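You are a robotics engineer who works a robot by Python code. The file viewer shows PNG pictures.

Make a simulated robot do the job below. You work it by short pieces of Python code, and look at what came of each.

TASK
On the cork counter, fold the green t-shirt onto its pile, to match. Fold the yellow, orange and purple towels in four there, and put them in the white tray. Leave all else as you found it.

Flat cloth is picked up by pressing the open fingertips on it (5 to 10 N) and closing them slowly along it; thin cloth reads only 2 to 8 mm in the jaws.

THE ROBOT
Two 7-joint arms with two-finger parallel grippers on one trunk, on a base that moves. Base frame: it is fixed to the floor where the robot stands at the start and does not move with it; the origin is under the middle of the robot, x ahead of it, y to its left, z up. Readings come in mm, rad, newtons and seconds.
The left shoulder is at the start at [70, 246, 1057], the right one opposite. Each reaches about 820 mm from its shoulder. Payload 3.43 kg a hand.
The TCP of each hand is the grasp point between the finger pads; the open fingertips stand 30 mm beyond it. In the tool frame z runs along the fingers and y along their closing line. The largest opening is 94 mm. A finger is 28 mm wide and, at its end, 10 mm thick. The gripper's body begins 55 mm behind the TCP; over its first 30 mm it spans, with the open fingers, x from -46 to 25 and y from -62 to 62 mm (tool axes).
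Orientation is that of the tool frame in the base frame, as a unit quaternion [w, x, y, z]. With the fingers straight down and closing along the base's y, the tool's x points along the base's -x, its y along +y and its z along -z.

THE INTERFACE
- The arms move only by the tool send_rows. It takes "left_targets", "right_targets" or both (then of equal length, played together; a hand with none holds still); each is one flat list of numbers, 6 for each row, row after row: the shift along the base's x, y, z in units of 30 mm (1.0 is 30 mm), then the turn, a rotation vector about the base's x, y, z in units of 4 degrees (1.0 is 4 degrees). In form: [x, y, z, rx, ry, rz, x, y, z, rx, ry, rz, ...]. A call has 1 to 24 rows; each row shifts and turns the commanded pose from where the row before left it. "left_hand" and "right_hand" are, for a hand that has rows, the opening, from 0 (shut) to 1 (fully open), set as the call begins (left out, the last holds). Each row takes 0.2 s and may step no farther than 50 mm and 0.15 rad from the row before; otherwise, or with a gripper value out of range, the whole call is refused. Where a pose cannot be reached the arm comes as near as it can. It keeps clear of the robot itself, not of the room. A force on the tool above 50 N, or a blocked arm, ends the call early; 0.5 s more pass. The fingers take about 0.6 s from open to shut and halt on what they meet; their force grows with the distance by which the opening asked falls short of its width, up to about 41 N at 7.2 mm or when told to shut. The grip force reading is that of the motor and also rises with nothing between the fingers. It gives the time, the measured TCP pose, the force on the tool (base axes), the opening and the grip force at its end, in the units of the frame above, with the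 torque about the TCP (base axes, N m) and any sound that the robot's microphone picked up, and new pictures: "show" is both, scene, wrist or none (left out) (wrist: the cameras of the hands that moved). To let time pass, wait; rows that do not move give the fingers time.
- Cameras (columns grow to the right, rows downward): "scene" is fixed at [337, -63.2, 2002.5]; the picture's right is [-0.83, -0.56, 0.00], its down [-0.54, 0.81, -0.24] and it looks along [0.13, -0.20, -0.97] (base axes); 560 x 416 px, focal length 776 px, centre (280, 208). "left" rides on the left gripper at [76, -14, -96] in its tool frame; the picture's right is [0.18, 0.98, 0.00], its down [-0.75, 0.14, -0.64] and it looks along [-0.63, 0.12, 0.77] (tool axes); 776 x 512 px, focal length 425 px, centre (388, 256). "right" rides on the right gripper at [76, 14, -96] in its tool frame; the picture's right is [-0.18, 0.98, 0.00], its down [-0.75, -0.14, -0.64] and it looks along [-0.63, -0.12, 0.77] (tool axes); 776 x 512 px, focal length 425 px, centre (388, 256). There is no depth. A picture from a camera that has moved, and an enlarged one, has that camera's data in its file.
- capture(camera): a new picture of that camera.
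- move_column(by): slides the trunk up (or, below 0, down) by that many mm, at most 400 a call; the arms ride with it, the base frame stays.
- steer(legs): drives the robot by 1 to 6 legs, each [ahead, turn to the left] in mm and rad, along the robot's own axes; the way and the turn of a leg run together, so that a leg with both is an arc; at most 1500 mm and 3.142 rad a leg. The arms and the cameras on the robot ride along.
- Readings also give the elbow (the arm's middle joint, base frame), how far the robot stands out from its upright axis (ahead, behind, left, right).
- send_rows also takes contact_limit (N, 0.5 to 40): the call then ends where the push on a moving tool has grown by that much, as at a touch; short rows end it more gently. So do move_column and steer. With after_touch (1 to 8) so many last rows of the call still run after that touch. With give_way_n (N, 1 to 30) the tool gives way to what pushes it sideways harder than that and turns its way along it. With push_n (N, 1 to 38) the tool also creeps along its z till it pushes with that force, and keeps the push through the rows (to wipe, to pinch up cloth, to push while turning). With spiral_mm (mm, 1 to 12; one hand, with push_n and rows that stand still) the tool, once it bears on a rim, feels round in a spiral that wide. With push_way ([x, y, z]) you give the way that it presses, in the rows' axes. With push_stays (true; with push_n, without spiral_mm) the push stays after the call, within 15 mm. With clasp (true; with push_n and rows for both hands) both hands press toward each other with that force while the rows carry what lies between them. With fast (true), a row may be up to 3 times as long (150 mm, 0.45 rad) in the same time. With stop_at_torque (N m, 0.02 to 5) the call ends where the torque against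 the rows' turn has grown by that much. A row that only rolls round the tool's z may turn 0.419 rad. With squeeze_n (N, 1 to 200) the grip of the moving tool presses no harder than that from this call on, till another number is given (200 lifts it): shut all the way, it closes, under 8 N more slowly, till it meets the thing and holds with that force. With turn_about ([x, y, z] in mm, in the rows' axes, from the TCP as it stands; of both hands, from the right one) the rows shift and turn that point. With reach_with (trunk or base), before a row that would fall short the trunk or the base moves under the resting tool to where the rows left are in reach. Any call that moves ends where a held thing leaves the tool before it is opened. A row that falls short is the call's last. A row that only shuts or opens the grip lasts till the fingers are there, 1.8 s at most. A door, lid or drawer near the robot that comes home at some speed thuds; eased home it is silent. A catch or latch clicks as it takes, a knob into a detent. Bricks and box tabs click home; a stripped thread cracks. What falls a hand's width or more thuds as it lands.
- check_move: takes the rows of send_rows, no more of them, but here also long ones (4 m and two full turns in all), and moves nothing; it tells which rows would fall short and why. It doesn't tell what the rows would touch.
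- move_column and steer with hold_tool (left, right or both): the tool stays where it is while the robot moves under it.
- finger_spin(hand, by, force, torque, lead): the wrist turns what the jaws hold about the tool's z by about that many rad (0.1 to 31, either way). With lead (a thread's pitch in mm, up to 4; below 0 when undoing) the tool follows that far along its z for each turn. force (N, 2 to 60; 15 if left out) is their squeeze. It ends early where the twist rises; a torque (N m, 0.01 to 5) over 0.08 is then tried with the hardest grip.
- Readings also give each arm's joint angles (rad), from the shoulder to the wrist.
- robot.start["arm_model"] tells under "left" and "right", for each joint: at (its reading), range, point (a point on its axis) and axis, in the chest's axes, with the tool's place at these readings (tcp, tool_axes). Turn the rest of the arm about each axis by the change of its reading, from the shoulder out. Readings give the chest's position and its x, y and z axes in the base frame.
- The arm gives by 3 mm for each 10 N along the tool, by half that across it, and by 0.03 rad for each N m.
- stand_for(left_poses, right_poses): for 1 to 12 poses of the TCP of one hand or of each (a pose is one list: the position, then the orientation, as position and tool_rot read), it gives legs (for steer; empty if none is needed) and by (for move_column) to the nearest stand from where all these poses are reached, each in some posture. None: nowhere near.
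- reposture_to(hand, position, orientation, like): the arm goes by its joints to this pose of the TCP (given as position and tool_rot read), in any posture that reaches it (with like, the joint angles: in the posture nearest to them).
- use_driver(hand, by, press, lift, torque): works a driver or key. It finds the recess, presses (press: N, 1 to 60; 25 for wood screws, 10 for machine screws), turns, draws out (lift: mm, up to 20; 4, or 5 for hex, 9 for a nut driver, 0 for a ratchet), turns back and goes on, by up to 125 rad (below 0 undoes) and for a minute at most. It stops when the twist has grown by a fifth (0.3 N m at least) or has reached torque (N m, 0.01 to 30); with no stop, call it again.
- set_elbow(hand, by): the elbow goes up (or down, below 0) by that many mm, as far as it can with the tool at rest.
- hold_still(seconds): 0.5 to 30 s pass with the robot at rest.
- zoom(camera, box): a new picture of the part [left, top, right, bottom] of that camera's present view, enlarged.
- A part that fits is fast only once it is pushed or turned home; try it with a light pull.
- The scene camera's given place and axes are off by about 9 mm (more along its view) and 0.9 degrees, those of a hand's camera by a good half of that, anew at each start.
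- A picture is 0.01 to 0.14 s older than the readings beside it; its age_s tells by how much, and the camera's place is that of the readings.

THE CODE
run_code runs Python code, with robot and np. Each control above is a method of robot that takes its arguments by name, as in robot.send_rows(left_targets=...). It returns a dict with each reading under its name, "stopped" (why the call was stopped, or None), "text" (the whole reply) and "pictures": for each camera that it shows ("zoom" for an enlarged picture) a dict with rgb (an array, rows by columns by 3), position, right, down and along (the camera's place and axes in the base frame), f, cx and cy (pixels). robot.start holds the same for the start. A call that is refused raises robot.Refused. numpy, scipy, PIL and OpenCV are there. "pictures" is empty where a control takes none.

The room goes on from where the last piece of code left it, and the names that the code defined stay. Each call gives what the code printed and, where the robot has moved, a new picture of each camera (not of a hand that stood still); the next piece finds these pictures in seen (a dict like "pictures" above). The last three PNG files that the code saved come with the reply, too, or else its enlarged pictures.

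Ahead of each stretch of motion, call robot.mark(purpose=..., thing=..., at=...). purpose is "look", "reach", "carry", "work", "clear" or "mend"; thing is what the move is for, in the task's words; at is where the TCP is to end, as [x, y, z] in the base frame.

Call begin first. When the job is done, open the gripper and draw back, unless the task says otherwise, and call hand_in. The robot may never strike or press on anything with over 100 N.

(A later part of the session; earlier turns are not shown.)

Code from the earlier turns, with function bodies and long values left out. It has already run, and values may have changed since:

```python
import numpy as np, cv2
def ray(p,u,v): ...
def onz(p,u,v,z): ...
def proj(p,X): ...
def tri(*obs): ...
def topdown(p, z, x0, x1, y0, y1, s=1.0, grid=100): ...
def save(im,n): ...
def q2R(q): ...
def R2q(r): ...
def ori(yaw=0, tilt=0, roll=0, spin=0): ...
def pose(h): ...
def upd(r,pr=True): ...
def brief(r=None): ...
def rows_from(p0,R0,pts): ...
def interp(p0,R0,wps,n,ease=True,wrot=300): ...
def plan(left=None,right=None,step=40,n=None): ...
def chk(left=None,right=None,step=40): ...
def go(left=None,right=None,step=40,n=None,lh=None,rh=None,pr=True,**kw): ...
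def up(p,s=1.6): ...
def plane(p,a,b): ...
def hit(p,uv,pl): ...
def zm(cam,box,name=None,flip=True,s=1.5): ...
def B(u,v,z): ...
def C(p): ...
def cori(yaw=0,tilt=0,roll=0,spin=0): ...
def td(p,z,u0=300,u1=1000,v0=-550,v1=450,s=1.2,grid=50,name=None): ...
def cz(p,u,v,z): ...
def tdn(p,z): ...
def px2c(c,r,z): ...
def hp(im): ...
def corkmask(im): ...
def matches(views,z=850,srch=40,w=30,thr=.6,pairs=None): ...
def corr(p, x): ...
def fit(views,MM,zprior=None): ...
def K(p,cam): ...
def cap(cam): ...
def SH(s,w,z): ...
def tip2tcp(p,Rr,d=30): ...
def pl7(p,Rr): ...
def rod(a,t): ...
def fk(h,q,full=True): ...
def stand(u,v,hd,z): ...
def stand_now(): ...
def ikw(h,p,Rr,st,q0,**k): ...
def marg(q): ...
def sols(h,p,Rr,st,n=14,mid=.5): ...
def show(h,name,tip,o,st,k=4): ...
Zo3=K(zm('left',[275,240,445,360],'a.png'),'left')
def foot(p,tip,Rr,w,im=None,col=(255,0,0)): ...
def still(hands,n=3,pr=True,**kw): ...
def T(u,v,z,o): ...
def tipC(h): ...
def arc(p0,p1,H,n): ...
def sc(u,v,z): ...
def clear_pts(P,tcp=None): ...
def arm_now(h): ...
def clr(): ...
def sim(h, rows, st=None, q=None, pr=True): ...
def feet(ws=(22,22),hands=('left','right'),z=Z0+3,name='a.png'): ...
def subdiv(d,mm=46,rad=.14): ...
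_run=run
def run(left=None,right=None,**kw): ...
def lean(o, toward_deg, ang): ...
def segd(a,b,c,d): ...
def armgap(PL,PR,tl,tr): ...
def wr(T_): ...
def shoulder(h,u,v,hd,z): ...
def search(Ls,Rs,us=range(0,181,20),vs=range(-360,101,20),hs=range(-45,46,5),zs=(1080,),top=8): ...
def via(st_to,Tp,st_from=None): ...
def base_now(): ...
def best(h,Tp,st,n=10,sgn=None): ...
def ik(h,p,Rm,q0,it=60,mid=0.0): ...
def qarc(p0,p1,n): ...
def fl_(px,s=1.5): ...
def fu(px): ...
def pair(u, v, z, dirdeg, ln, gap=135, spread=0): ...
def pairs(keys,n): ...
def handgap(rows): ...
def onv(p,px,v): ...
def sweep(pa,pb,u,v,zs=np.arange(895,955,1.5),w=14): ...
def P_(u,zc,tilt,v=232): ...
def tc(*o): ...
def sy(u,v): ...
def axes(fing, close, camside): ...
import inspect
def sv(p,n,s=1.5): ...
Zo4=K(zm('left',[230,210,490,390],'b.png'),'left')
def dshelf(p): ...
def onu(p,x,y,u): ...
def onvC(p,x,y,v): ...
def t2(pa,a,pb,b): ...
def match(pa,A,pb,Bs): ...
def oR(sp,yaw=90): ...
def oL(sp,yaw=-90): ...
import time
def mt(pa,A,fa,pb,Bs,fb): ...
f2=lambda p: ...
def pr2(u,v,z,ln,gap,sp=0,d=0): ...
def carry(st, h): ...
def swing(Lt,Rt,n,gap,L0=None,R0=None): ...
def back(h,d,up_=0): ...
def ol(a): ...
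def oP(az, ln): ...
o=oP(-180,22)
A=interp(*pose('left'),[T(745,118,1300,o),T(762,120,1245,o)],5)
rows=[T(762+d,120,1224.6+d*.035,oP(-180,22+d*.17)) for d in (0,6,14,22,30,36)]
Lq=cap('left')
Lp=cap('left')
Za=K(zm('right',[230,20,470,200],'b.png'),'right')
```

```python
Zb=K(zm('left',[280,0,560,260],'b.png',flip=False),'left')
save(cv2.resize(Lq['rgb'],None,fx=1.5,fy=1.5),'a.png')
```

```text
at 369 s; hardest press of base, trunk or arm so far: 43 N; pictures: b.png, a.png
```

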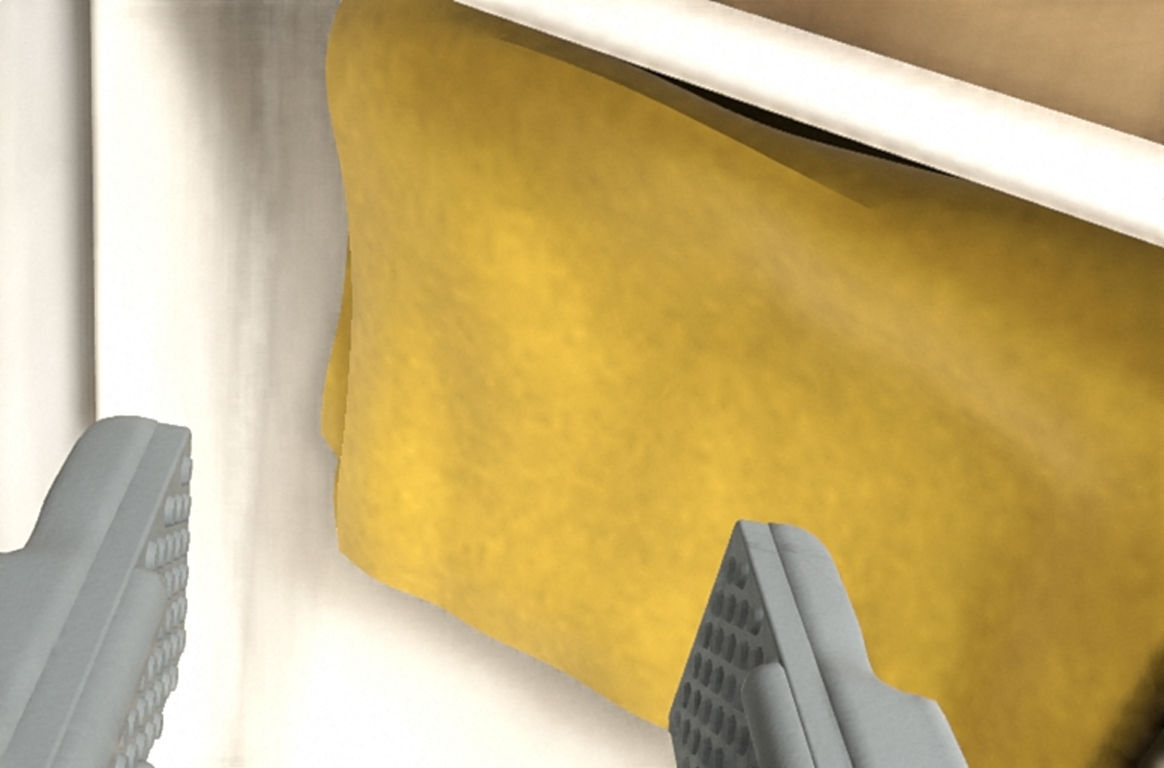

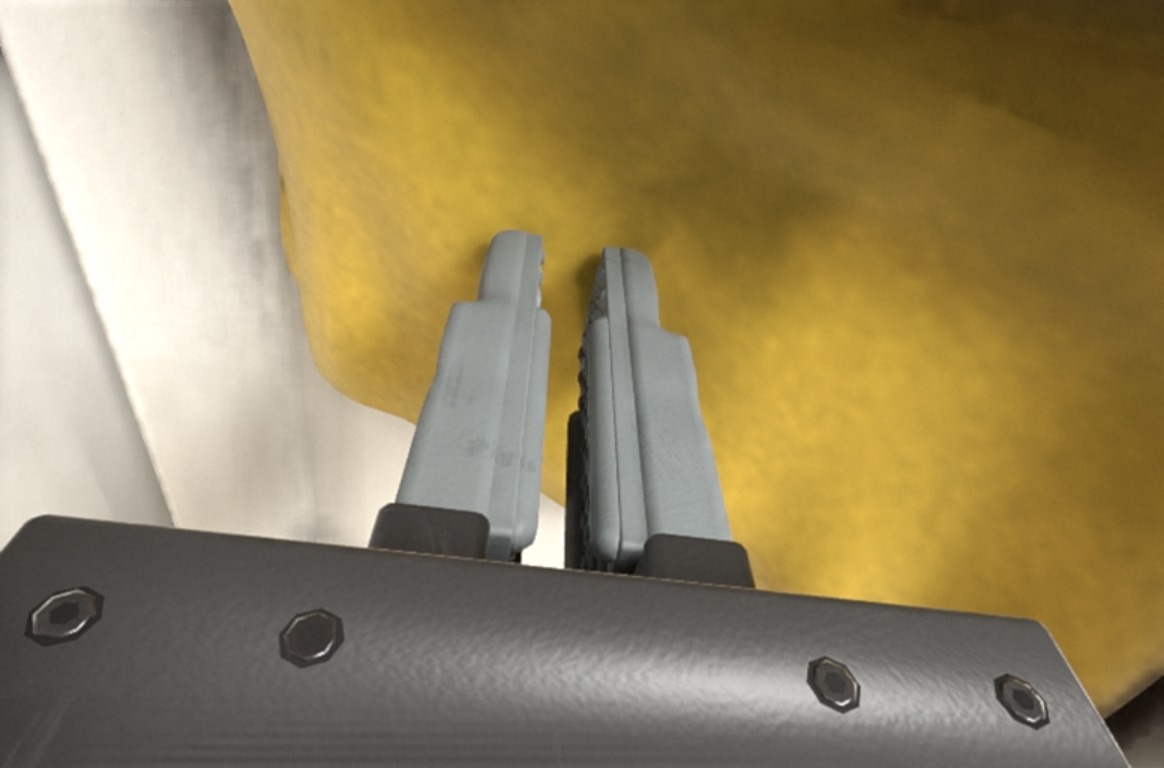

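```python
p,o=pose('left')
oM=lean(cori(-180),165,32);oE=lean(cori(-75),135,38)
A=interp(p,o,[T(705,-30,1345,oM),T(695,-175,1290,oE)],22)
sim('left',A);print(handgap(A))
oV=oR(88,80)
Rq=interp(*pose('right'),[T(450,-400,1090,oV)],22);sim('right',Rq);print(handgap(Rq))
robot.mark(purpose='reach',thing='orange towel',at=T(762,-255,1215,oE)[0].round().tolist())
if run(A,Rq,check=True):
    r=run(A,Rq,rh=50/94);clr()
    Lo=cap('left');c=proj(Lo,B(760,-260,1225));print(c)
    Zo6=K(zm('left',[max(0,int(c[0]-150)),max(0,int(c[1]-100)),int(c[0]+150),max(200,int(c[1]+100))],'a.png'),'left')
```

```text
left err 0 margin 0.59 gaps [46, 47, 48, 50, 51, 54, 56, 59, 63, 67, 69, 71, 74, 78, 83, 88, 95, 102, 110, 118, 127, 132] elbow end [ 398.  158. 1337.] [1.85, 0.19, 1.79, 0.92, 1.07, 1.54, 2.34]
hand: shelf gap 106, lowest z 1311
right err 0 margin 0.75 gaps [192, 207, 209, 198, 188, 178, 169, 162, 155, 150, 146, 143, 142, 142, 144, 147, 149, 153, 159, 165, 173, 178] elbow end [  94. -579. 1200.] [1.11, 1.23, 1.73, 1.39, 0.43, -1.7, -1.35]
hand: shelf gap 109, lowest z 993
42 every row is in reach
t 378.9 stopped: None | sound: None
  l [ 640.4 -283.7 1313. ] F [-1.2  1.7 -1.2] w 56.2 g 0.1 elb [ 421.   83. 1335.] j [1.84, 0.18, 1.81, 0.92, 1.05, 1.55, 2.33]
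  r [ 360.3 -503.  1089.4] F [-0.8 -0.2  6.9] w 48.9 g 0.0 elb [ -12. -587. 1202.] j [1.14, 1.23, 1.69, 1.39, 0.44, -1.69, -1.37]
  tips [ 694.4 -175.3 1289.4] [ 451.3 -399.4 1088.5]
   left elbow [ 398.  158. 1335.] wrist [ 599.  -79. 1463.] shelf gap [211. 133. 135.]
   right elbow [  95. -579. 1202.] wrist [ 412. -616. 1096.] shelf gap [482. 185. 178.]
[386.5 158.5]
at 379 s; hardest press of base, trunk or arm so far: 43 N; pictures: scene, right, left, a.png
```

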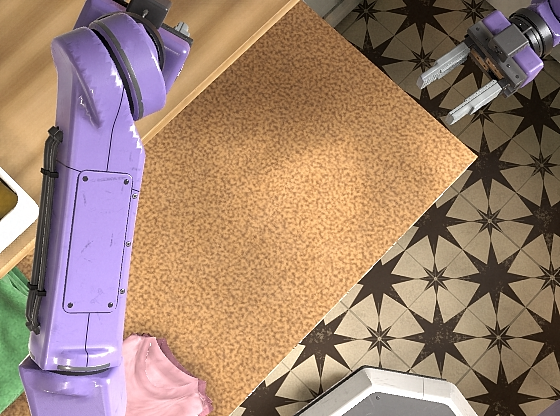

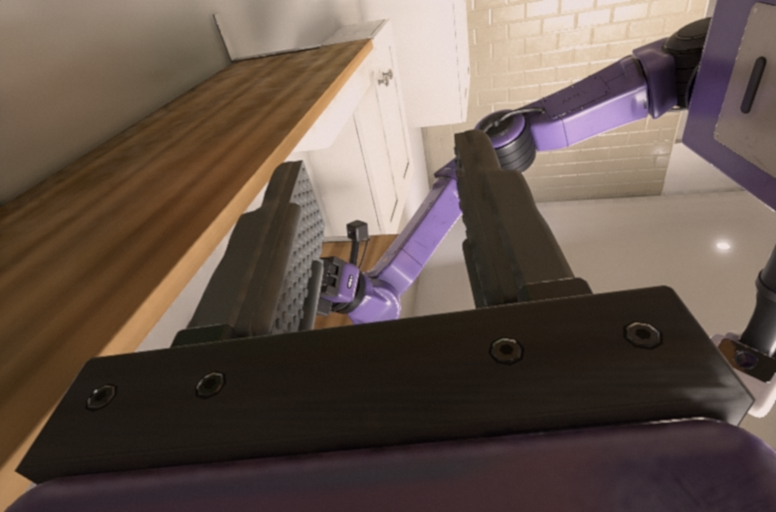

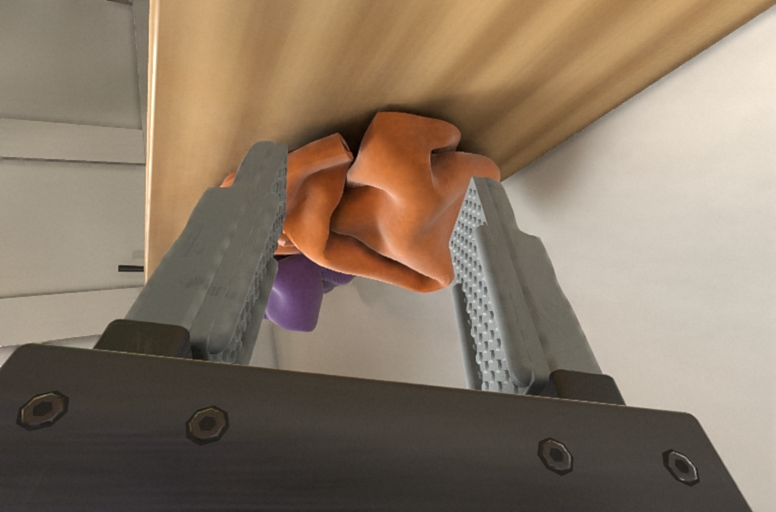

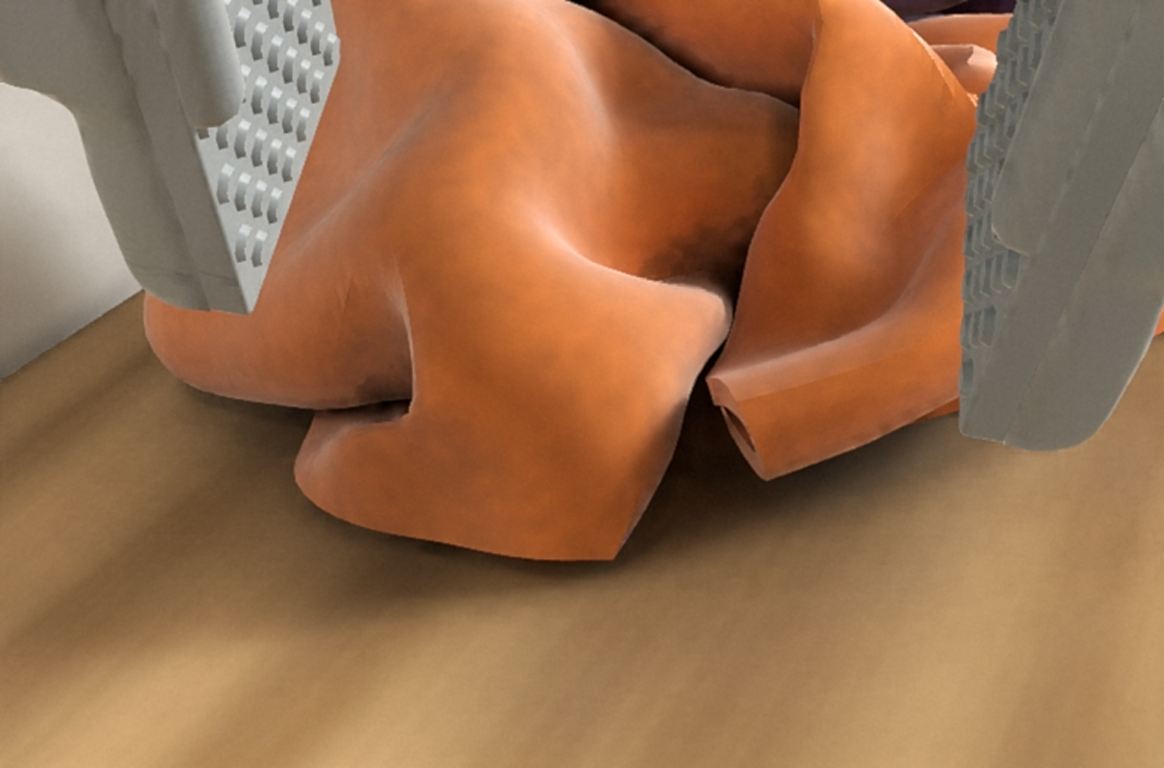

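```python
print('corner',t2(Zo6,(614,559),Zo4,(743,666)),t2(Zo6,(614,559),Zo3,(230,592)))
print('hemA',mt(Zo6,[(500,555),(400,537),(320,505),(296,465)],fl_,Zo4,[(743,666),(650,697),(540,722),(420,705),(395,660)],fl_))
print('hemB',mt(Zo6,[(650,495),(680,425),(705,370),(728,325)],fl_,Zo3,[(230,592),(280,575),(320,565),(400,540),(470,500)],fl_))
print('hemB',mt(Zo6,[(650,495),(680,425),(705,370),(728,325)],fl_,Zo4,[(743,666),(744,590),(722,500),(708,430)],fl_))
print('dimple',t2(Zo6,(410,410),Zo4,(537,630)))
print('saddle',t2(Zo6,(545,225),Zo4,(575,440)),t2(Zo6,(545,225),Zo3,(345,405)))
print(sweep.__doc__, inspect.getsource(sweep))
td(Zo6,1222,700,840,-320,-200,7,10,'a.png');td(Zo4,1222,700,840,-320,-200,7,10,'b.png')
```

```text
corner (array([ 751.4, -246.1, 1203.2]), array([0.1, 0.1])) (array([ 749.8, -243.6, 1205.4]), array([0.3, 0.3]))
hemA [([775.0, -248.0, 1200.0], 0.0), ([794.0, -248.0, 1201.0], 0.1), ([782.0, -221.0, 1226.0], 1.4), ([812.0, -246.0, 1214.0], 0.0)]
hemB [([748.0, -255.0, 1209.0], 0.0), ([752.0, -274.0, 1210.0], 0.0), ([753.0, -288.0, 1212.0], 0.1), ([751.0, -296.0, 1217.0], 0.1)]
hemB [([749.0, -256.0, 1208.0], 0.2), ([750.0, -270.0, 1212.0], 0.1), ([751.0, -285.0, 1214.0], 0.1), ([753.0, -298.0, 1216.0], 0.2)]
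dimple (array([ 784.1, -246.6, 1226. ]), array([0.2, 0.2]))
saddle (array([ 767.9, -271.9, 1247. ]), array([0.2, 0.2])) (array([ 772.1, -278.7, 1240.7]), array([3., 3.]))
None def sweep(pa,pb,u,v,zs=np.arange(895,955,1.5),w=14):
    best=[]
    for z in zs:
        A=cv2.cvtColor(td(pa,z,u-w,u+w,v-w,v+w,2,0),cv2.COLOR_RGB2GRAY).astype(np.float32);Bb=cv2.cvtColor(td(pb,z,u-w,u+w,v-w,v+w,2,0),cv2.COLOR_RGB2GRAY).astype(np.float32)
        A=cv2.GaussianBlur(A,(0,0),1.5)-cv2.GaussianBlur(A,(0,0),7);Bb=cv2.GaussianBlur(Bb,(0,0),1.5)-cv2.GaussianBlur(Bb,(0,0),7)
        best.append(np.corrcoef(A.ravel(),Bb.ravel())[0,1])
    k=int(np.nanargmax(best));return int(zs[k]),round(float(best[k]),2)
at 379 s; hardest press of base, trunk or arm so far: 43 N; pictures: a.png, b.png
```

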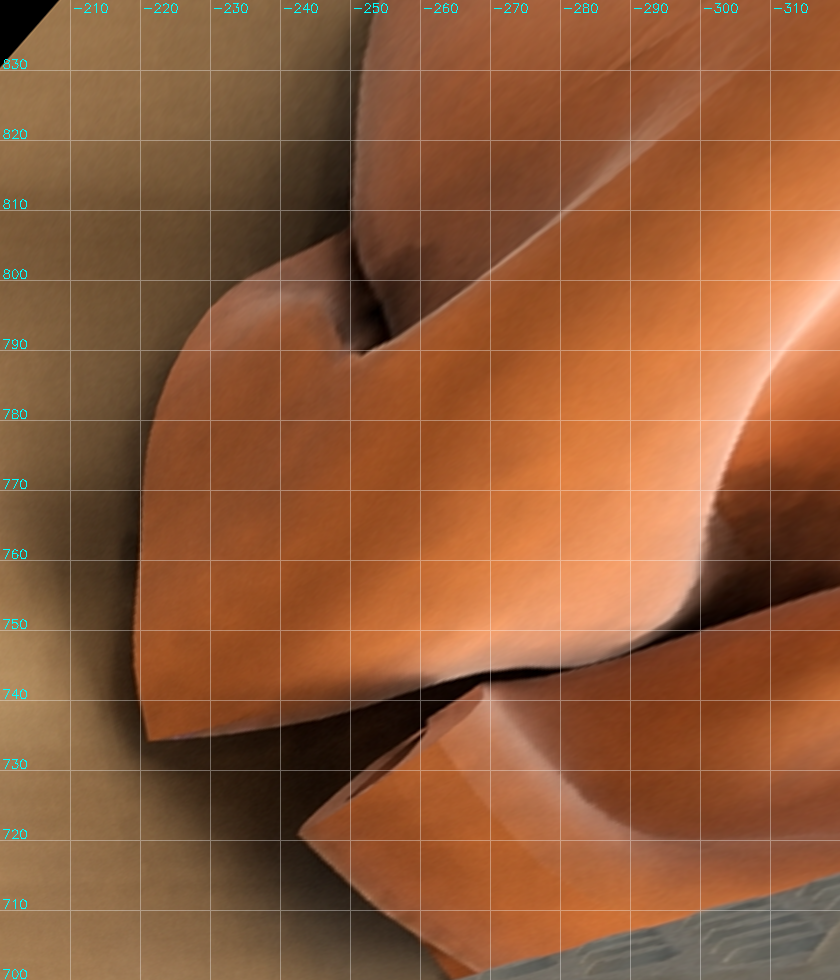

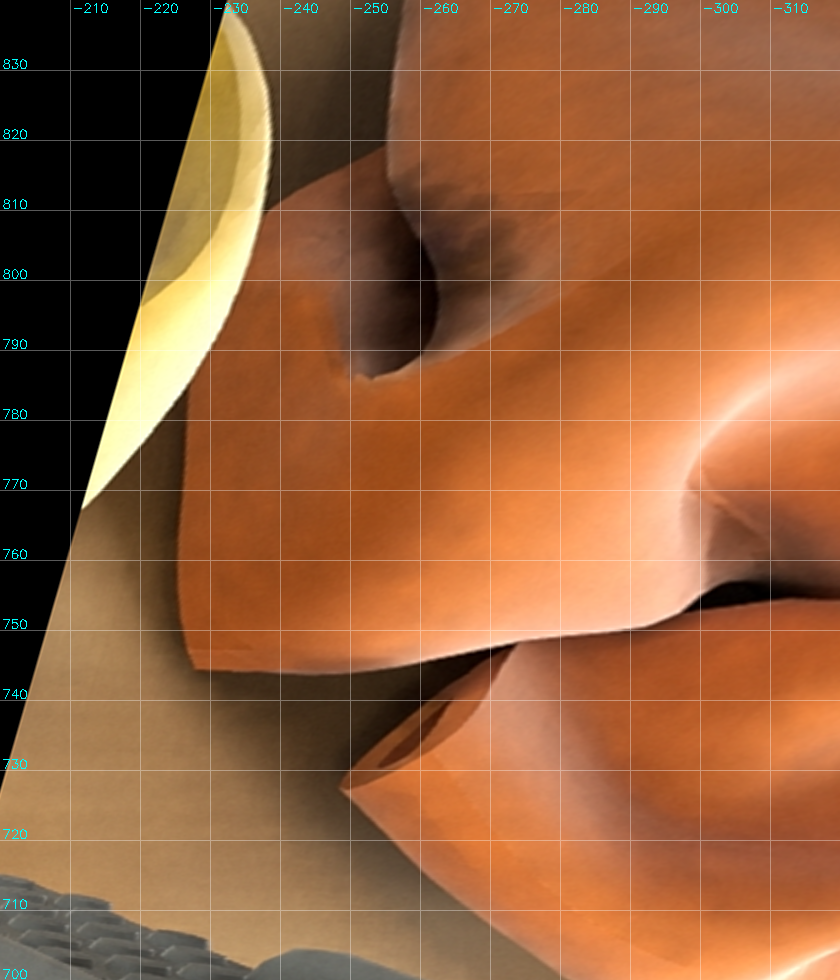

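```python
oE=lean(cori(-60),130,36)
G=T(775,-273,1227,oE)
A=interp(*pose('left'),[(G[0]-oE.apply([0,0,50]),oE),G],6);sim('left',A)
robot.mark(purpose='reach',thing='orange towel',at=G[0].round().tolist())
if run(A,check=True):
    r=run(A,lh=46/94)
    if not r['stopped']: r=still(['left'],3,left_hand=0,squeeze_n=30)
```

```text
left err 101 margin 0.24 gaps [134, 137, 133, 124, 106, 98] elbow end [ 370.   64. 1341.] [1.94, -0.17, 1.09, 0.43, 2.09, 1.18, 2.44]
6 left hand would fall short: row 3, 4, 5, 6 (row 3: the arm is stretched; short by 27.0 mm and 0.07 rad; no clear posture reaches the last pose from here; it does with the base 200.0 mm ahead and 0.0 to the left; with reach_with the robot looks for a place from which the rows are in reach)
at 379 s; hardest press of base, trunk or arm so far: 43 N; pictures: scene
```

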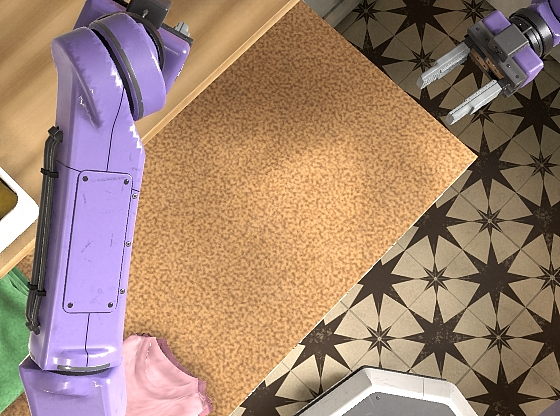

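```python
oE=lean(cori(-62),138,40);G=T(773,-271,1228,oE)
for d,hd in ((90,-10.5),(90,-16),(80,-20)):
    a=np.radians((hd-10.5)/2);st=stand(7+d*np.cos(a),-45.3+d*np.sin(a),hd,1253)
    print(d,hd);sim('left',interp(*pose('left'),[(G[0]-oE.apply([0,0,50]),oE),G],6),st)
print(handgap([G]))
r=robot.steer(legs=[[90,0]],hold_tool='left');upd(r);print(base_now());clr()
A=interp(*pose('left'),[(G[0]-oE.apply([0,0,50]),oE),G],6);sim('left',A)
if run(A,check=True):
    r=run(A,lh=46/94)
    if not r['stopped']: r=still(['left'],3,left_hand=0,squeeze_n=30)
```

```text
90 -10.5
left err 0 margin 0.24 gaps [135, 131, 128, 121, 108, 96] elbow end [ 485.   89. 1304.] [1.72, 0.01, 1.81, 0.87, 0.9, 1.41, 2.73]
90 -16
left err 0 margin 0.21 gaps [119, 114, 105, 95, 84, 77] elbow end [ 515.  100. 1282.] [1.64, 0.19, 1.93, 1.08, 0.72, 1.53, 2.76]
80 -20
left err 0 margin 0.21 gaps [114, 109, 99, 88, 77, 71] elbow end [ 521.  101. 1276.] [1.61, 0.3, 1.96, 1.15, 0.69, 1.56, 2.76]
hand: shelf gap 34, lowest z 1242
t 381.2 stopped: None | sound: None
  l [ 641.8 -284.8 1312.9] F [-0.7  1.4 -1.1] w 56.2 g 0.0 elb [ 516.  116. 1333.] j [1.84, 0.41, 1.82, 1.45, 1.0, 1.62, 2.6]
  r [ 445.6 -535.8 1089.2] F [-0.9 -0.4  6.6] w 48.9 g 0.1 elb [  73. -619. 1202.] j [1.14, 1.23, 1.69, 1.39, 0.44, -1.69, -1.37]
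(np.float64(97.15743035367652), np.float64(-61.626404463269616), np.float64(-10.52681552815701), np.float64(1251.0))
   left elbow [ 487.  208. 1333.] wrist [ 600.  -80. 1463.] shelf gap [136. 133. 135.]
   right elbow [ 185. -596. 1202.] wrist [ 502. -632. 1096.] shelf gap [392. 105. 100.]
left err 0 margin 0.24 gaps [133, 129, 127, 120, 106, 96] elbow end [ 487.   90. 1303.] [1.73, 0.01, 1.82, 0.88, 0.9, 1.42, 2.73]
6 every row is in reach
t 382.9 stopped: None | sound: None
  l [ 697.4 -391.6 1251.2] F [-1.5  2.1 -1.3] w 45.4 g 0.0 elb [ 494.    2. 1305.] j [1.73, 0.01, 1.8, 0.88, 0.92, 1.41, 2.73]
  r [ 444.6 -535.7 1089.6] F [-0.9  0.2  6.4] w 48.9 g 0.2 elb [  73. -619. 1202.] j [1.14, 1.23, 1.69, 1.39, 0.44, -1.69, -1.37]
  tips [ 771.3 -270.9 1228.2] [ 540.1 -416.2 1088.7]
t 385.1 stopped: None | sound: None
  l [ 697.8 -392.1 1251.2] F [-0.7  1.9 -1.4] w 6.1 g 25.4 elb [ 493.9    1.  1305. ] j [1.73, 0.01, 1.8, 0.88, 0.92, 1.41, 2.74]
  r [ 444.7 -535.6 1089.5] F [-1.1  0.1  6.4] w 48.9 g 0.1 elb [  73. -619. 1202.] j [1.14, 1.23, 1.69, 1.39, 0.44, -1.69, -1.37]
at 385 s; hardest press of base, trunk or arm so far: 43 N; pictures: scene, right, left
```

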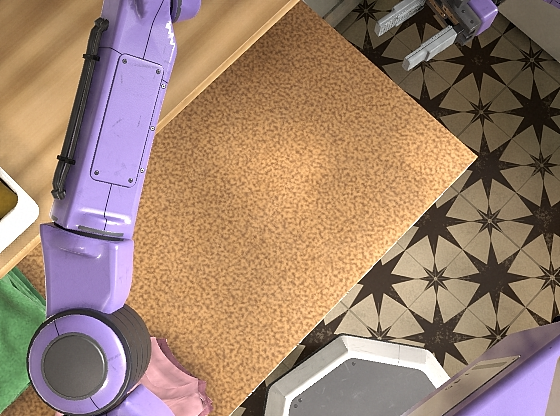

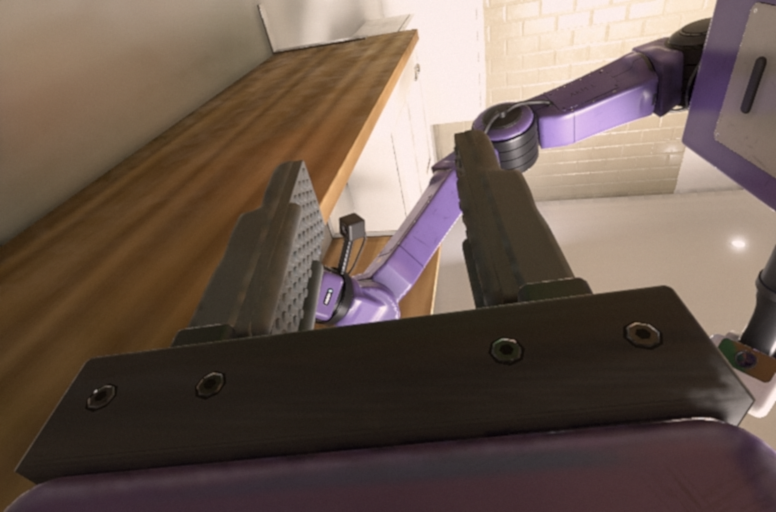

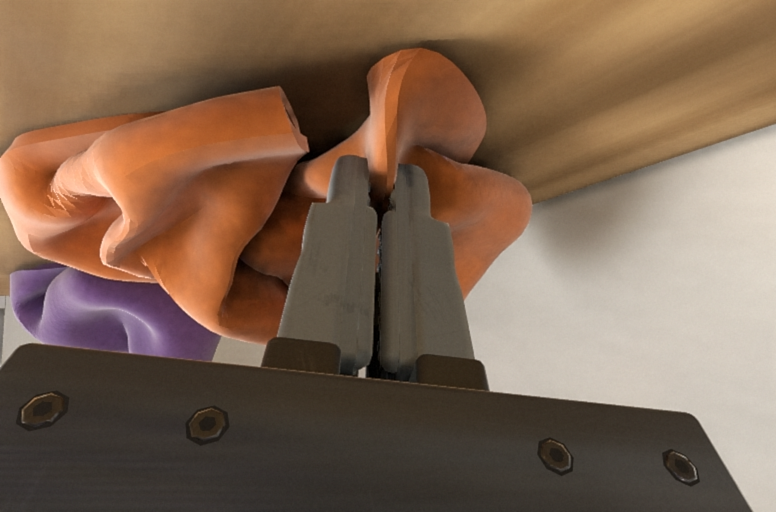

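```python
Lw=[T(745,-250,1320,oE),T(660,-200,1405,lean(cori(-75),135,42)),T(565,-160,1480,lean(cori(-90),125,40))]
Lr=interp(*pose('left'),Lw,11);sim('left',Lr);print(handgap(Lr))
robot.mark(purpose='carry',thing='orange towel',at=T(477,-144,1480,Lw[-1][1])[0].round().tolist())
if run(Lr,check=True):
    r=run(Lr)
    if not r['stopped']:
        r=robot.steer(legs=[[-90,0]]);upd(r);print(base_now(),tipC('left'),tipC('right'));clr()
        time.sleep(3)
        Za=K(zm('right',[230,0,620,320],'a.png'),'right')
```

```text
left err 0 margin 0.27 gaps [113, 134, 112, 88, 70, 58, 54, 57, 66, 74, 81] elbow end [ 437.  206. 1429.] [2.22, 0.37, 1.95, 1.34, 1.19, 1.96, 2.29]
hand: shelf gap 46, lowest z 1261
11 every row is in reach
t 387.9 stopped: None | sound: None
  l [ 518.6 -242.5 1503.4] F [-0.8  2.2 -1.9] w 6.0 g 25.1 elb [ 466.  124. 1430.] j [2.23, 0.37, 1.95, 1.34, 1.19, 1.96, 2.3]
  r [ 444.9 -535.7 1089.4] F [-0.9 -0.1  6.4] w 48.9 g 0.1 elb [  73. -619. 1202.] j [1.14, 1.23, 1.69, 1.39, 0.44, -1.69, -1.37]
  tips [ 565.2 -159.8 1480.4] [ 540.4 -416.2 1088.5]
t 389.5 stopped: None | sound: None
  l [ 429.3 -208.1 1505.3] F [-0.8  2.7 -0.9] w 6.0 g 25.7 elb [ 382.  156. 1430.] j [2.23, 0.37, 1.95, 1.34, 1.19, 1.96, 2.29]
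  r [ 357.4 -501.9 1091.5] F [-0.9 -0.3  6.7] w 48.9 g 0.1 elb [ -12. -587. 1202.] j [1.14, 1.23, 1.69, 1.39, 0.44, -1.69, -1.37]
(np.float64(3.710265080922303), np.float64(-44.16337773573585), np.float64(-10.52681552815701), np.float64(1251.1)) [ 471.2 -142.2 1482.4] [ 448.2 -398.9 1090.5]
   left elbow [ 343.  224. 1431.] wrist [ 389.  -26. 1650.] shelf gap [303. 189. 173.]
   right elbow [  92. -578. 1203.] wrist [ 409. -615. 1098.] shelf gap [485. 187. 180.]
at 393 s; hardest press of base, trunk or arm so far: 43 N; pictures: scene, right, left, a.png
```

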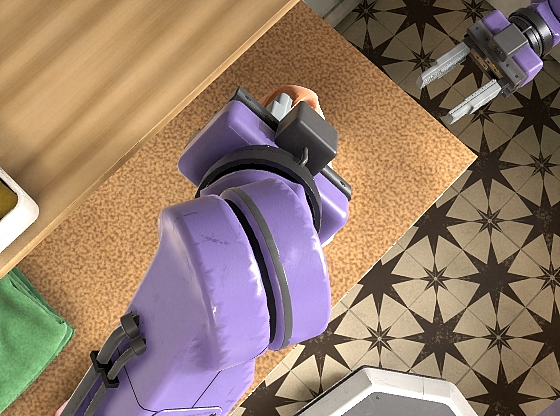

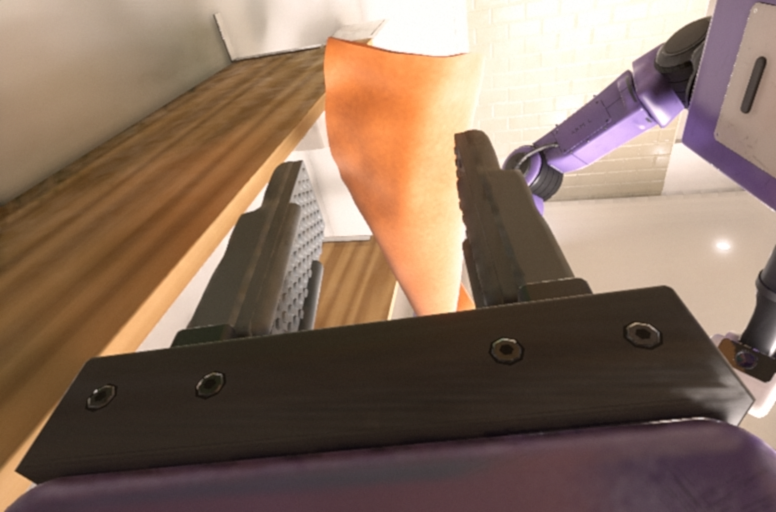

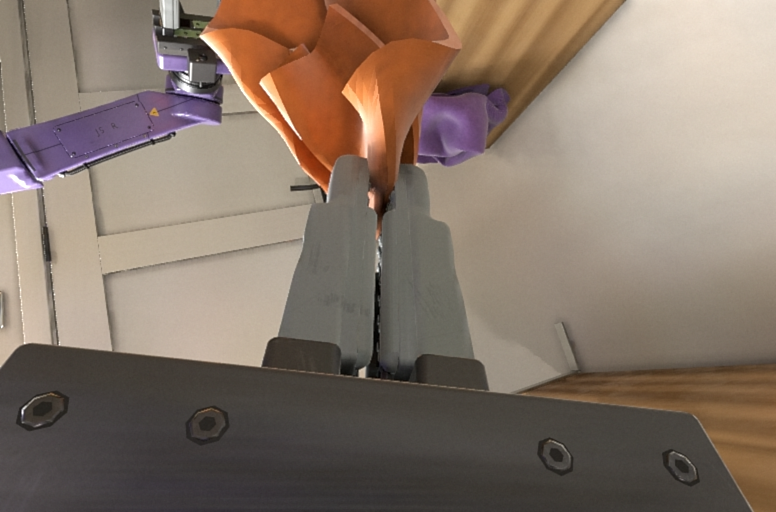

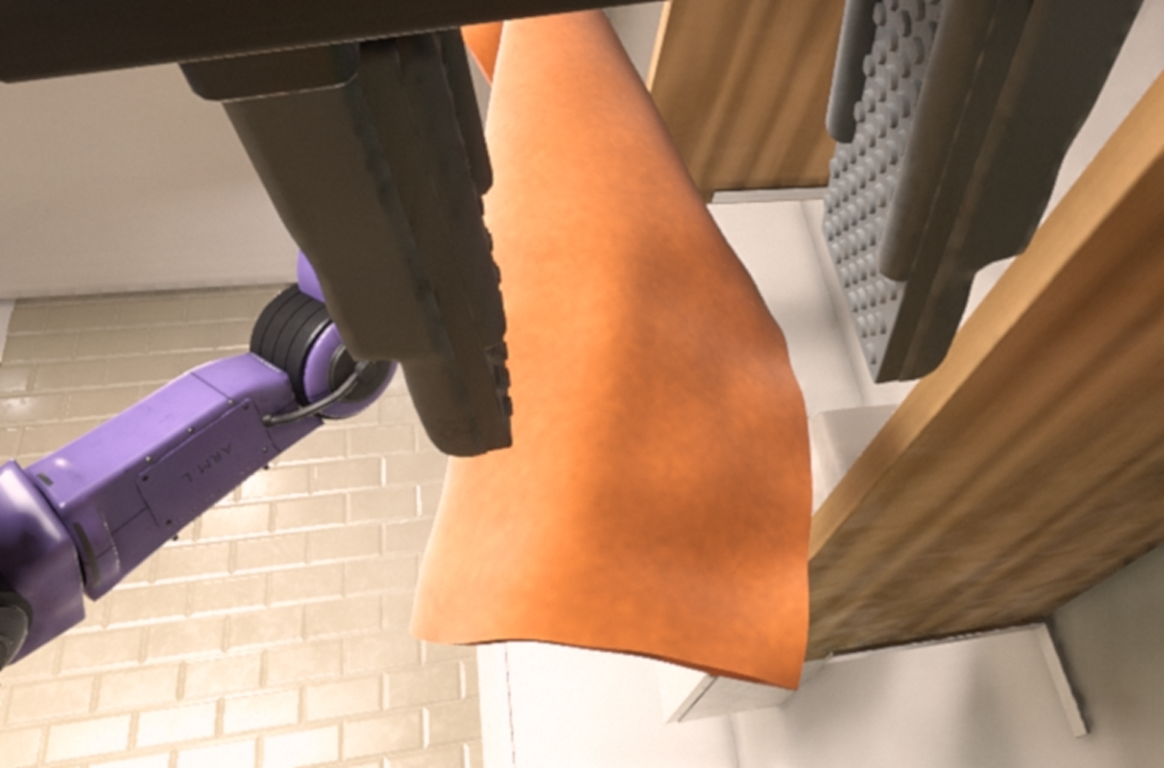

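```python
Zl=K(zm('left',[170,0,500,220],'b.png'),'left')
Zb=K(zm('right',[300,0,510,140],'c.png'),'right')
for px in ((412,635),(500,640),(650,660),(797,688),(785,350)): print(px,[onvC(Za,*fl_(px),v).round().tolist() for v in (-200,-150,-100)])
```

```text
(412, 635) [[411.0, -200.0, 1102.0], [411.0, -150.0, 1115.0], [410.0, -100.0, 1128.0]]
(500, 640) [[437.0, -200.0, 1098.0], [440.0, -150.0, 1110.0], [443.0, -100.0, 1122.0]]
(650, 660) [[480.0, -200.0, 1086.0], [490.0, -150.0, 1096.0], [500.0, -100.0, 1107.0]]
(797, 688) [[524.0, -200.0, 1072.0], [540.0, -150.0, 1080.0], [557.0, -100.0, 1089.0]]
(785, 350) [[549.0, -200.0, 1185.0], [570.0, -150.0, 1210.0], [590.0, -100.0, 1235.0]]
at 397 s; hardest press of base, trunk or arm so far: 43 N; pictures: b.png, c.png
```

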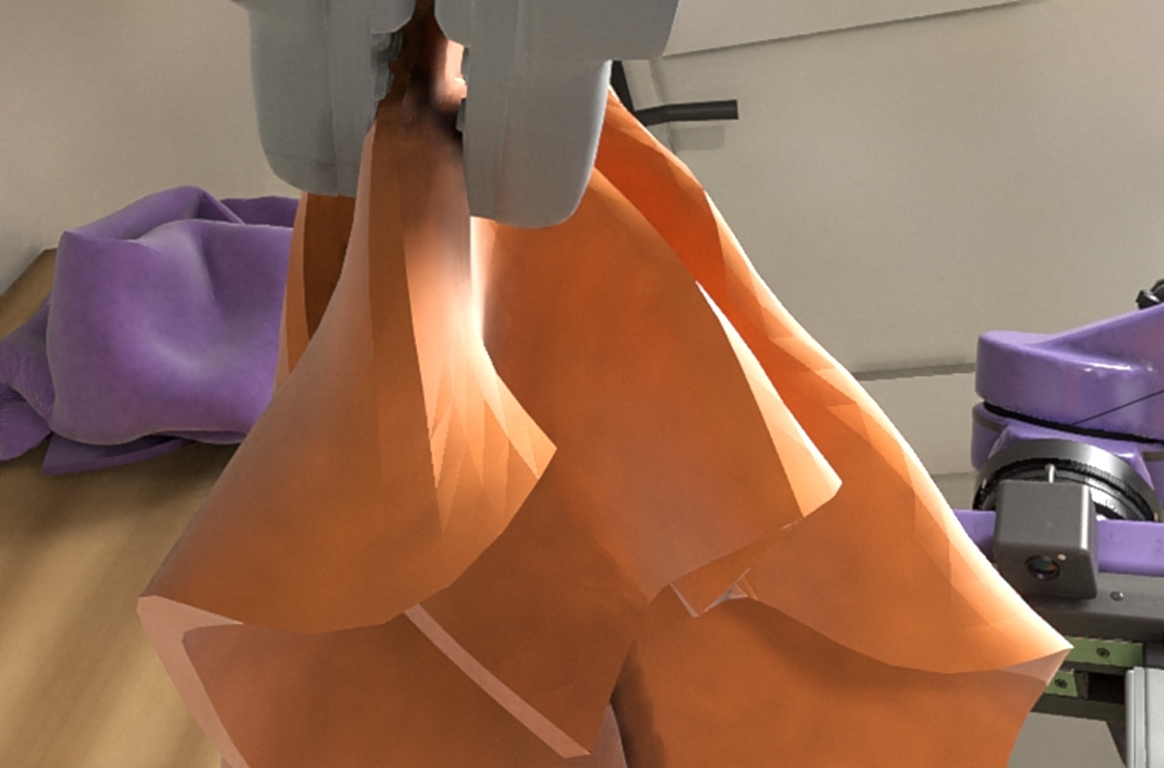

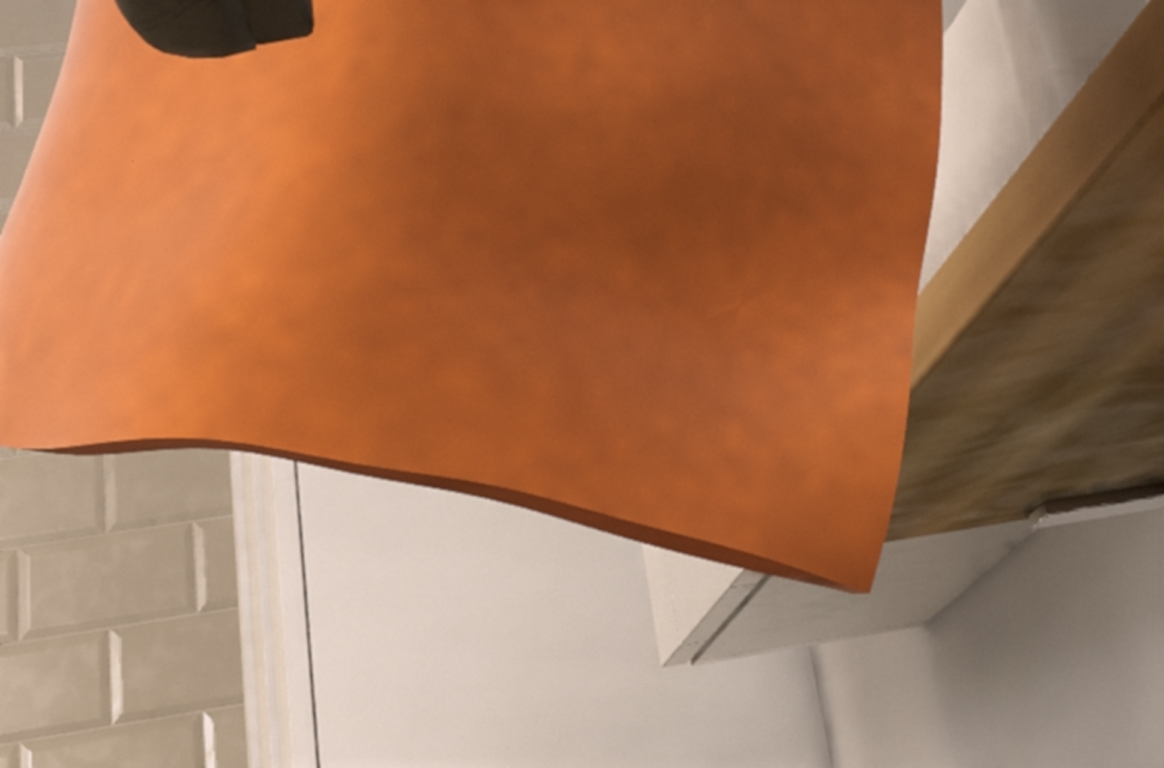

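```python
Lr=[]
n=16;w=np.ones(n);w[[0,-1]]=.4;w[[1,-2]]=.75;S_=np.cumsum(w)/w.sum()
for s in S_: Lr.append(T(471-6*s,-142+2*s,1482+8*s,lean(cori(-90-150*s),125+15*s,40-12*s)))
sim('left',Lr);print(handgap(Lr))
def runr(left=None,right=None,**kw):   # rows as given, split only where the interface needs it
    d=subdiv({h:w for h,w in (('left',left),('right',right)) if w is not None},mm=48,rad=.148)
    return _run(d.get('left'),d.get('right'),**kw)
Lr=interp(*pose('left'),Lr,20)
robot.mark(purpose='work',thing='orange towel',at=Lr[-1][0].round().tolist())
if runr(Lr,check=True):
    r=runr(Lr);clr();time.sleep(3)
    Za=K(zm('right',[230,0,620,320],'a.png'),'right')
```

```text
left err 0 margin 0.46 gaps [173, 173, 174, 174, 174, 175, 175, 175, 175, 175, 175, 175, 175, 174, 174, 174] elbow end [ 291.  180. 1485.] [2.5, 0.19, 1.59, 1.04, 1.36, 2.14, -0.59]
hand: shelf gap 109, lowest z 1502
20 every row is in reach
t 402.2 stopped: None | sound: None
  l [ 427.4 -213.5 1514.6] F [-1.1  0.8 -1.8] w 5.8 g 24.2 elb [ 323.  123. 1485.] j [2.51, 0.19, 1.59, 1.05, 1.36, 2.13, -0.59]
  r [ 360.9 -503.4 1089.5] F [-1.1 -0.1  6.3] w 48.9 g 0.2 elb [ -11. -587. 1202.] j [1.14, 1.23, 1.69, 1.39, 0.44, -1.69, -1.37]
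  tips [ 470.1 -141.  1488.1] [ 452.  -399.7 1088.6]
   left elbow [ 295.  179. 1485.] wrist [ 390.  -75. 1682.] shelf gap [316. 188. 171.]
   right elbow [  96. -579. 1202.] wrist [ 413. -616. 1096.] shelf gap [481. 184. 178.]
at 405 s; hardest press of base, trunk or arm so far: 43 N; pictures: scene, left, a.png
```

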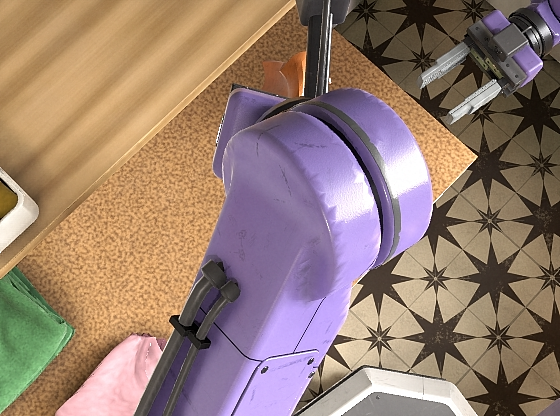

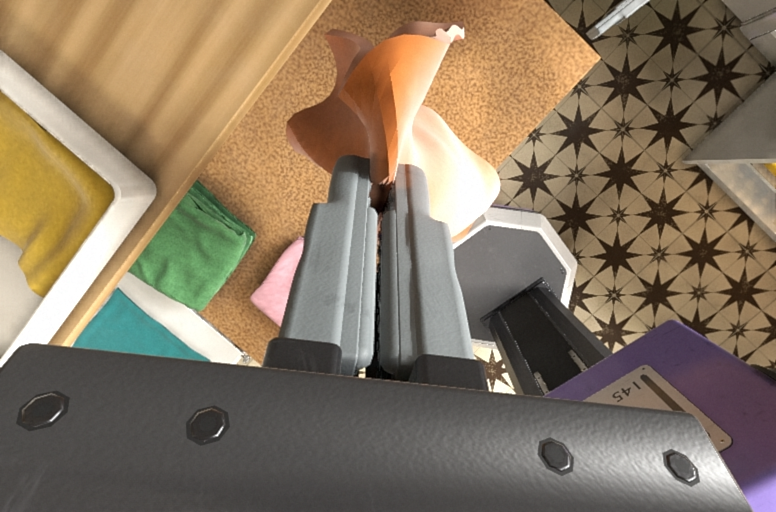

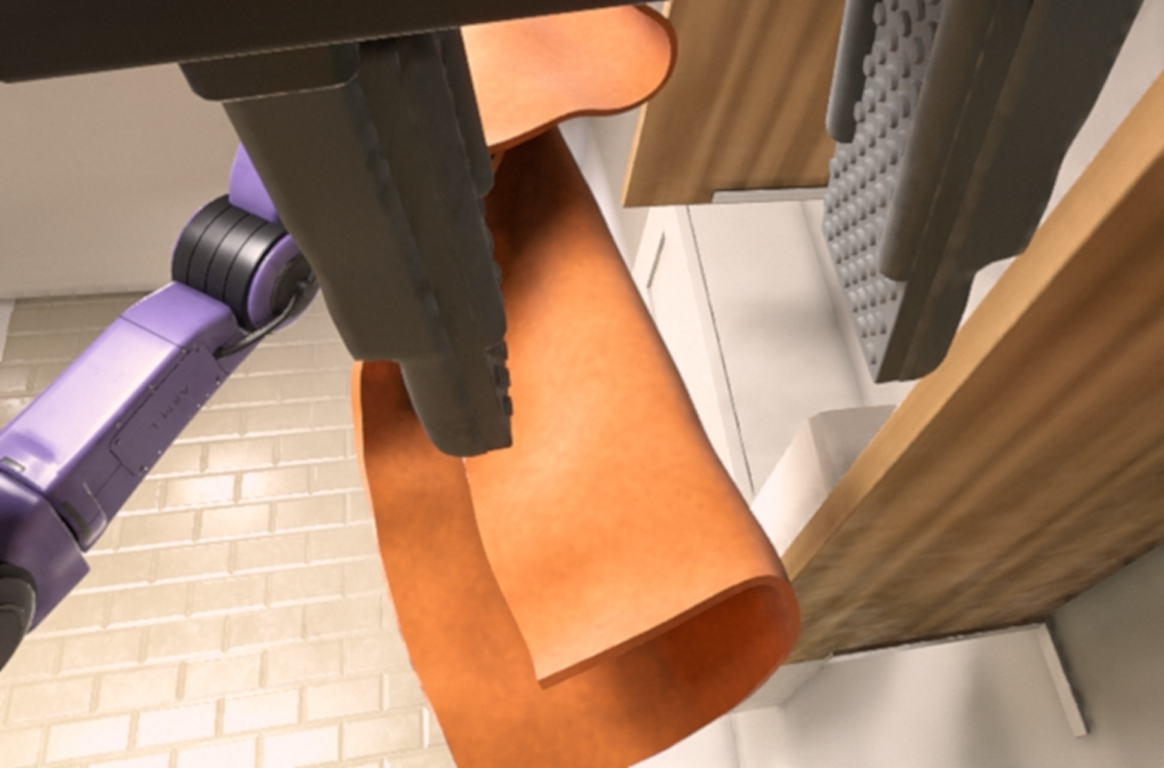

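```python
Zl=K(zm('left',[240,0,560,260],'b.png',flip=False),'left')
Za=K(zm('right',[230,0,620,320],'a.png'),'right')
for px in ((542,685),(780,580),(465,455),(460,768),(350,365)): print(px,[onvC(Za,*fl_(px),v).round().tolist() for v in (-250,-200,-150,-100)])
```

```text
(542, 685) [[443.0, -250.0, 1074.0], [448.0, -200.0, 1084.0], [453.0, -150.0, 1094.0], [458.0, -100.0, 1104.0]]
(780, 580) [[509.0, -250.0, 1091.0], [526.0, -200.0, 1104.0], [543.0, -150.0, 1117.0], [560.0, -100.0, 1130.0]]
(465, 455) [[427.0, -250.0, 1135.0], [429.0, -200.0, 1156.0], [432.0, -150.0, 1177.0], [434.0, -100.0, 1198.0]]
(460, 768) [[422.0, -250.0, 1059.0], [423.0, -200.0, 1066.0], [425.0, -150.0, 1074.0], [426.0, -100.0, 1081.0]]
(350, 365) [[396.0, -250.0, 1165.0], [393.0, -200.0, 1192.0], [389.0, -150.0, 1218.0], [386.0, -100.0, 1245.0]]
at 407 s; hardest press of base, trunk or arm so far: 43 N; pictures: b.png, a.png
```

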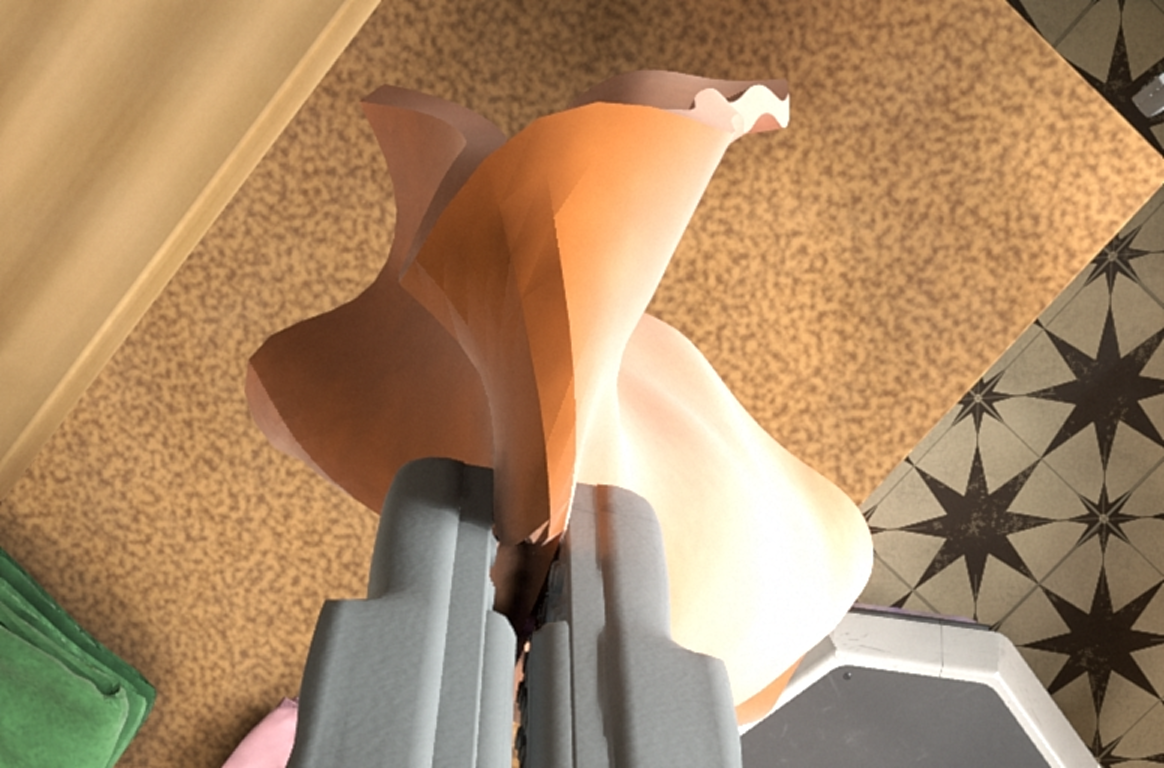

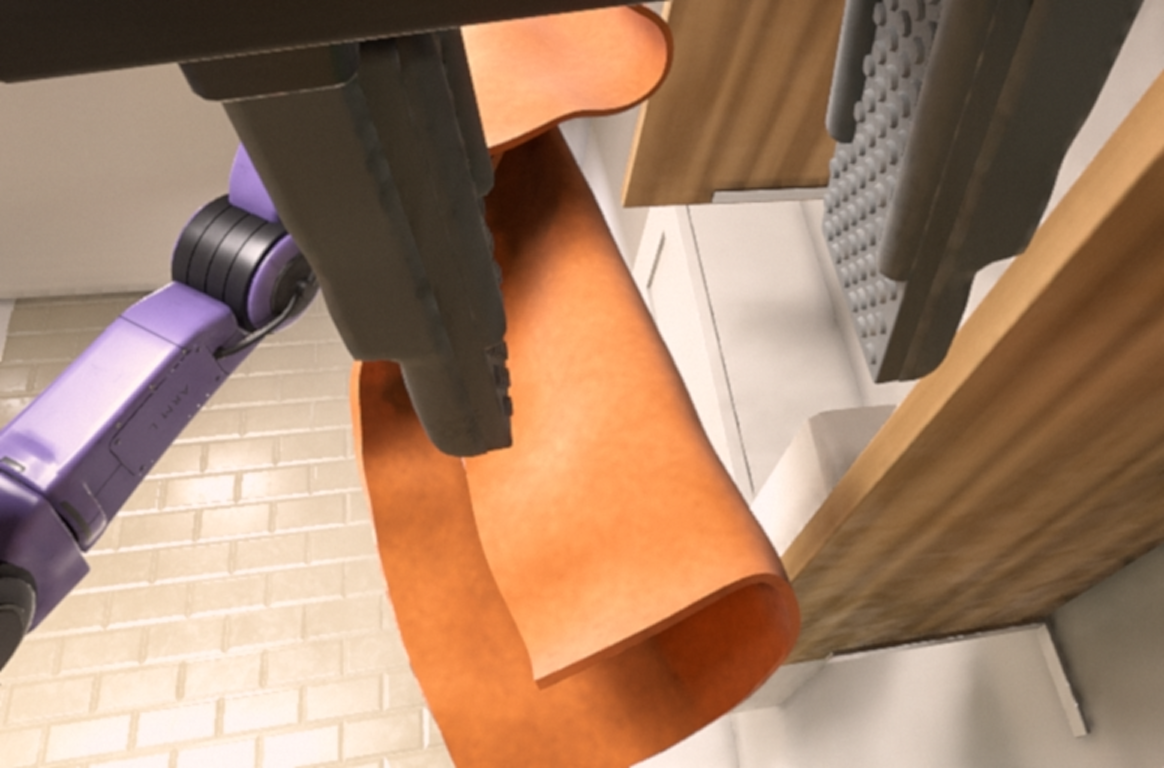

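```python
oV=oR(84,55)
Rq=interp(*pose('right'),[T(392,-285,1075,oV)],7);sim('right',Rq);print(handgap(Rq))
robot.mark(purpose='reach',thing='orange towel',at=T(460,-185,1100,oV)[0].round().tolist())
if runr(None,Rq,check=True):
    r=runr(None,Rq,rh=56/94);time.sleep(1)
    Zb=K(zm('right',[200,0,600,270],'a.png'),'right')
```

```text
right err 0 margin 0.26 gaps [188, 208, 227, 247, 266, 285, 296] elbow end [  -9. -588. 1244.] [1.0, 1.62, 1.61, 2.25, 0.4, -0.62, -2.1]
hand: shelf gap 150, lowest z 986
7 every row is in reach
t 408.9 stopped: None | sound: None
  l [ 426.1 -213.3 1515.4] F [-0.5  0.9 -1.6] w 5.8 g 25.0 elb [ 322.  122. 1485.] j [2.51, 0.19, 1.59, 1.05, 1.36, 2.13, -0.59]
  r [ 312.2 -372.4 1078.5] F [-0.8 -1.   5.6] w 55.9 g 0.1 elb [-117. -576. 1244.] j [1.04, 1.62, 1.57, 2.25, 0.39, -0.62, -2.1]
  tips [ 468.8 -141.1 1488.9] [ 391.9 -284.8 1075.4]
at 410 s; hardest press of base, trunk or arm so far: 43 N; pictures: scene, right, a.png
```

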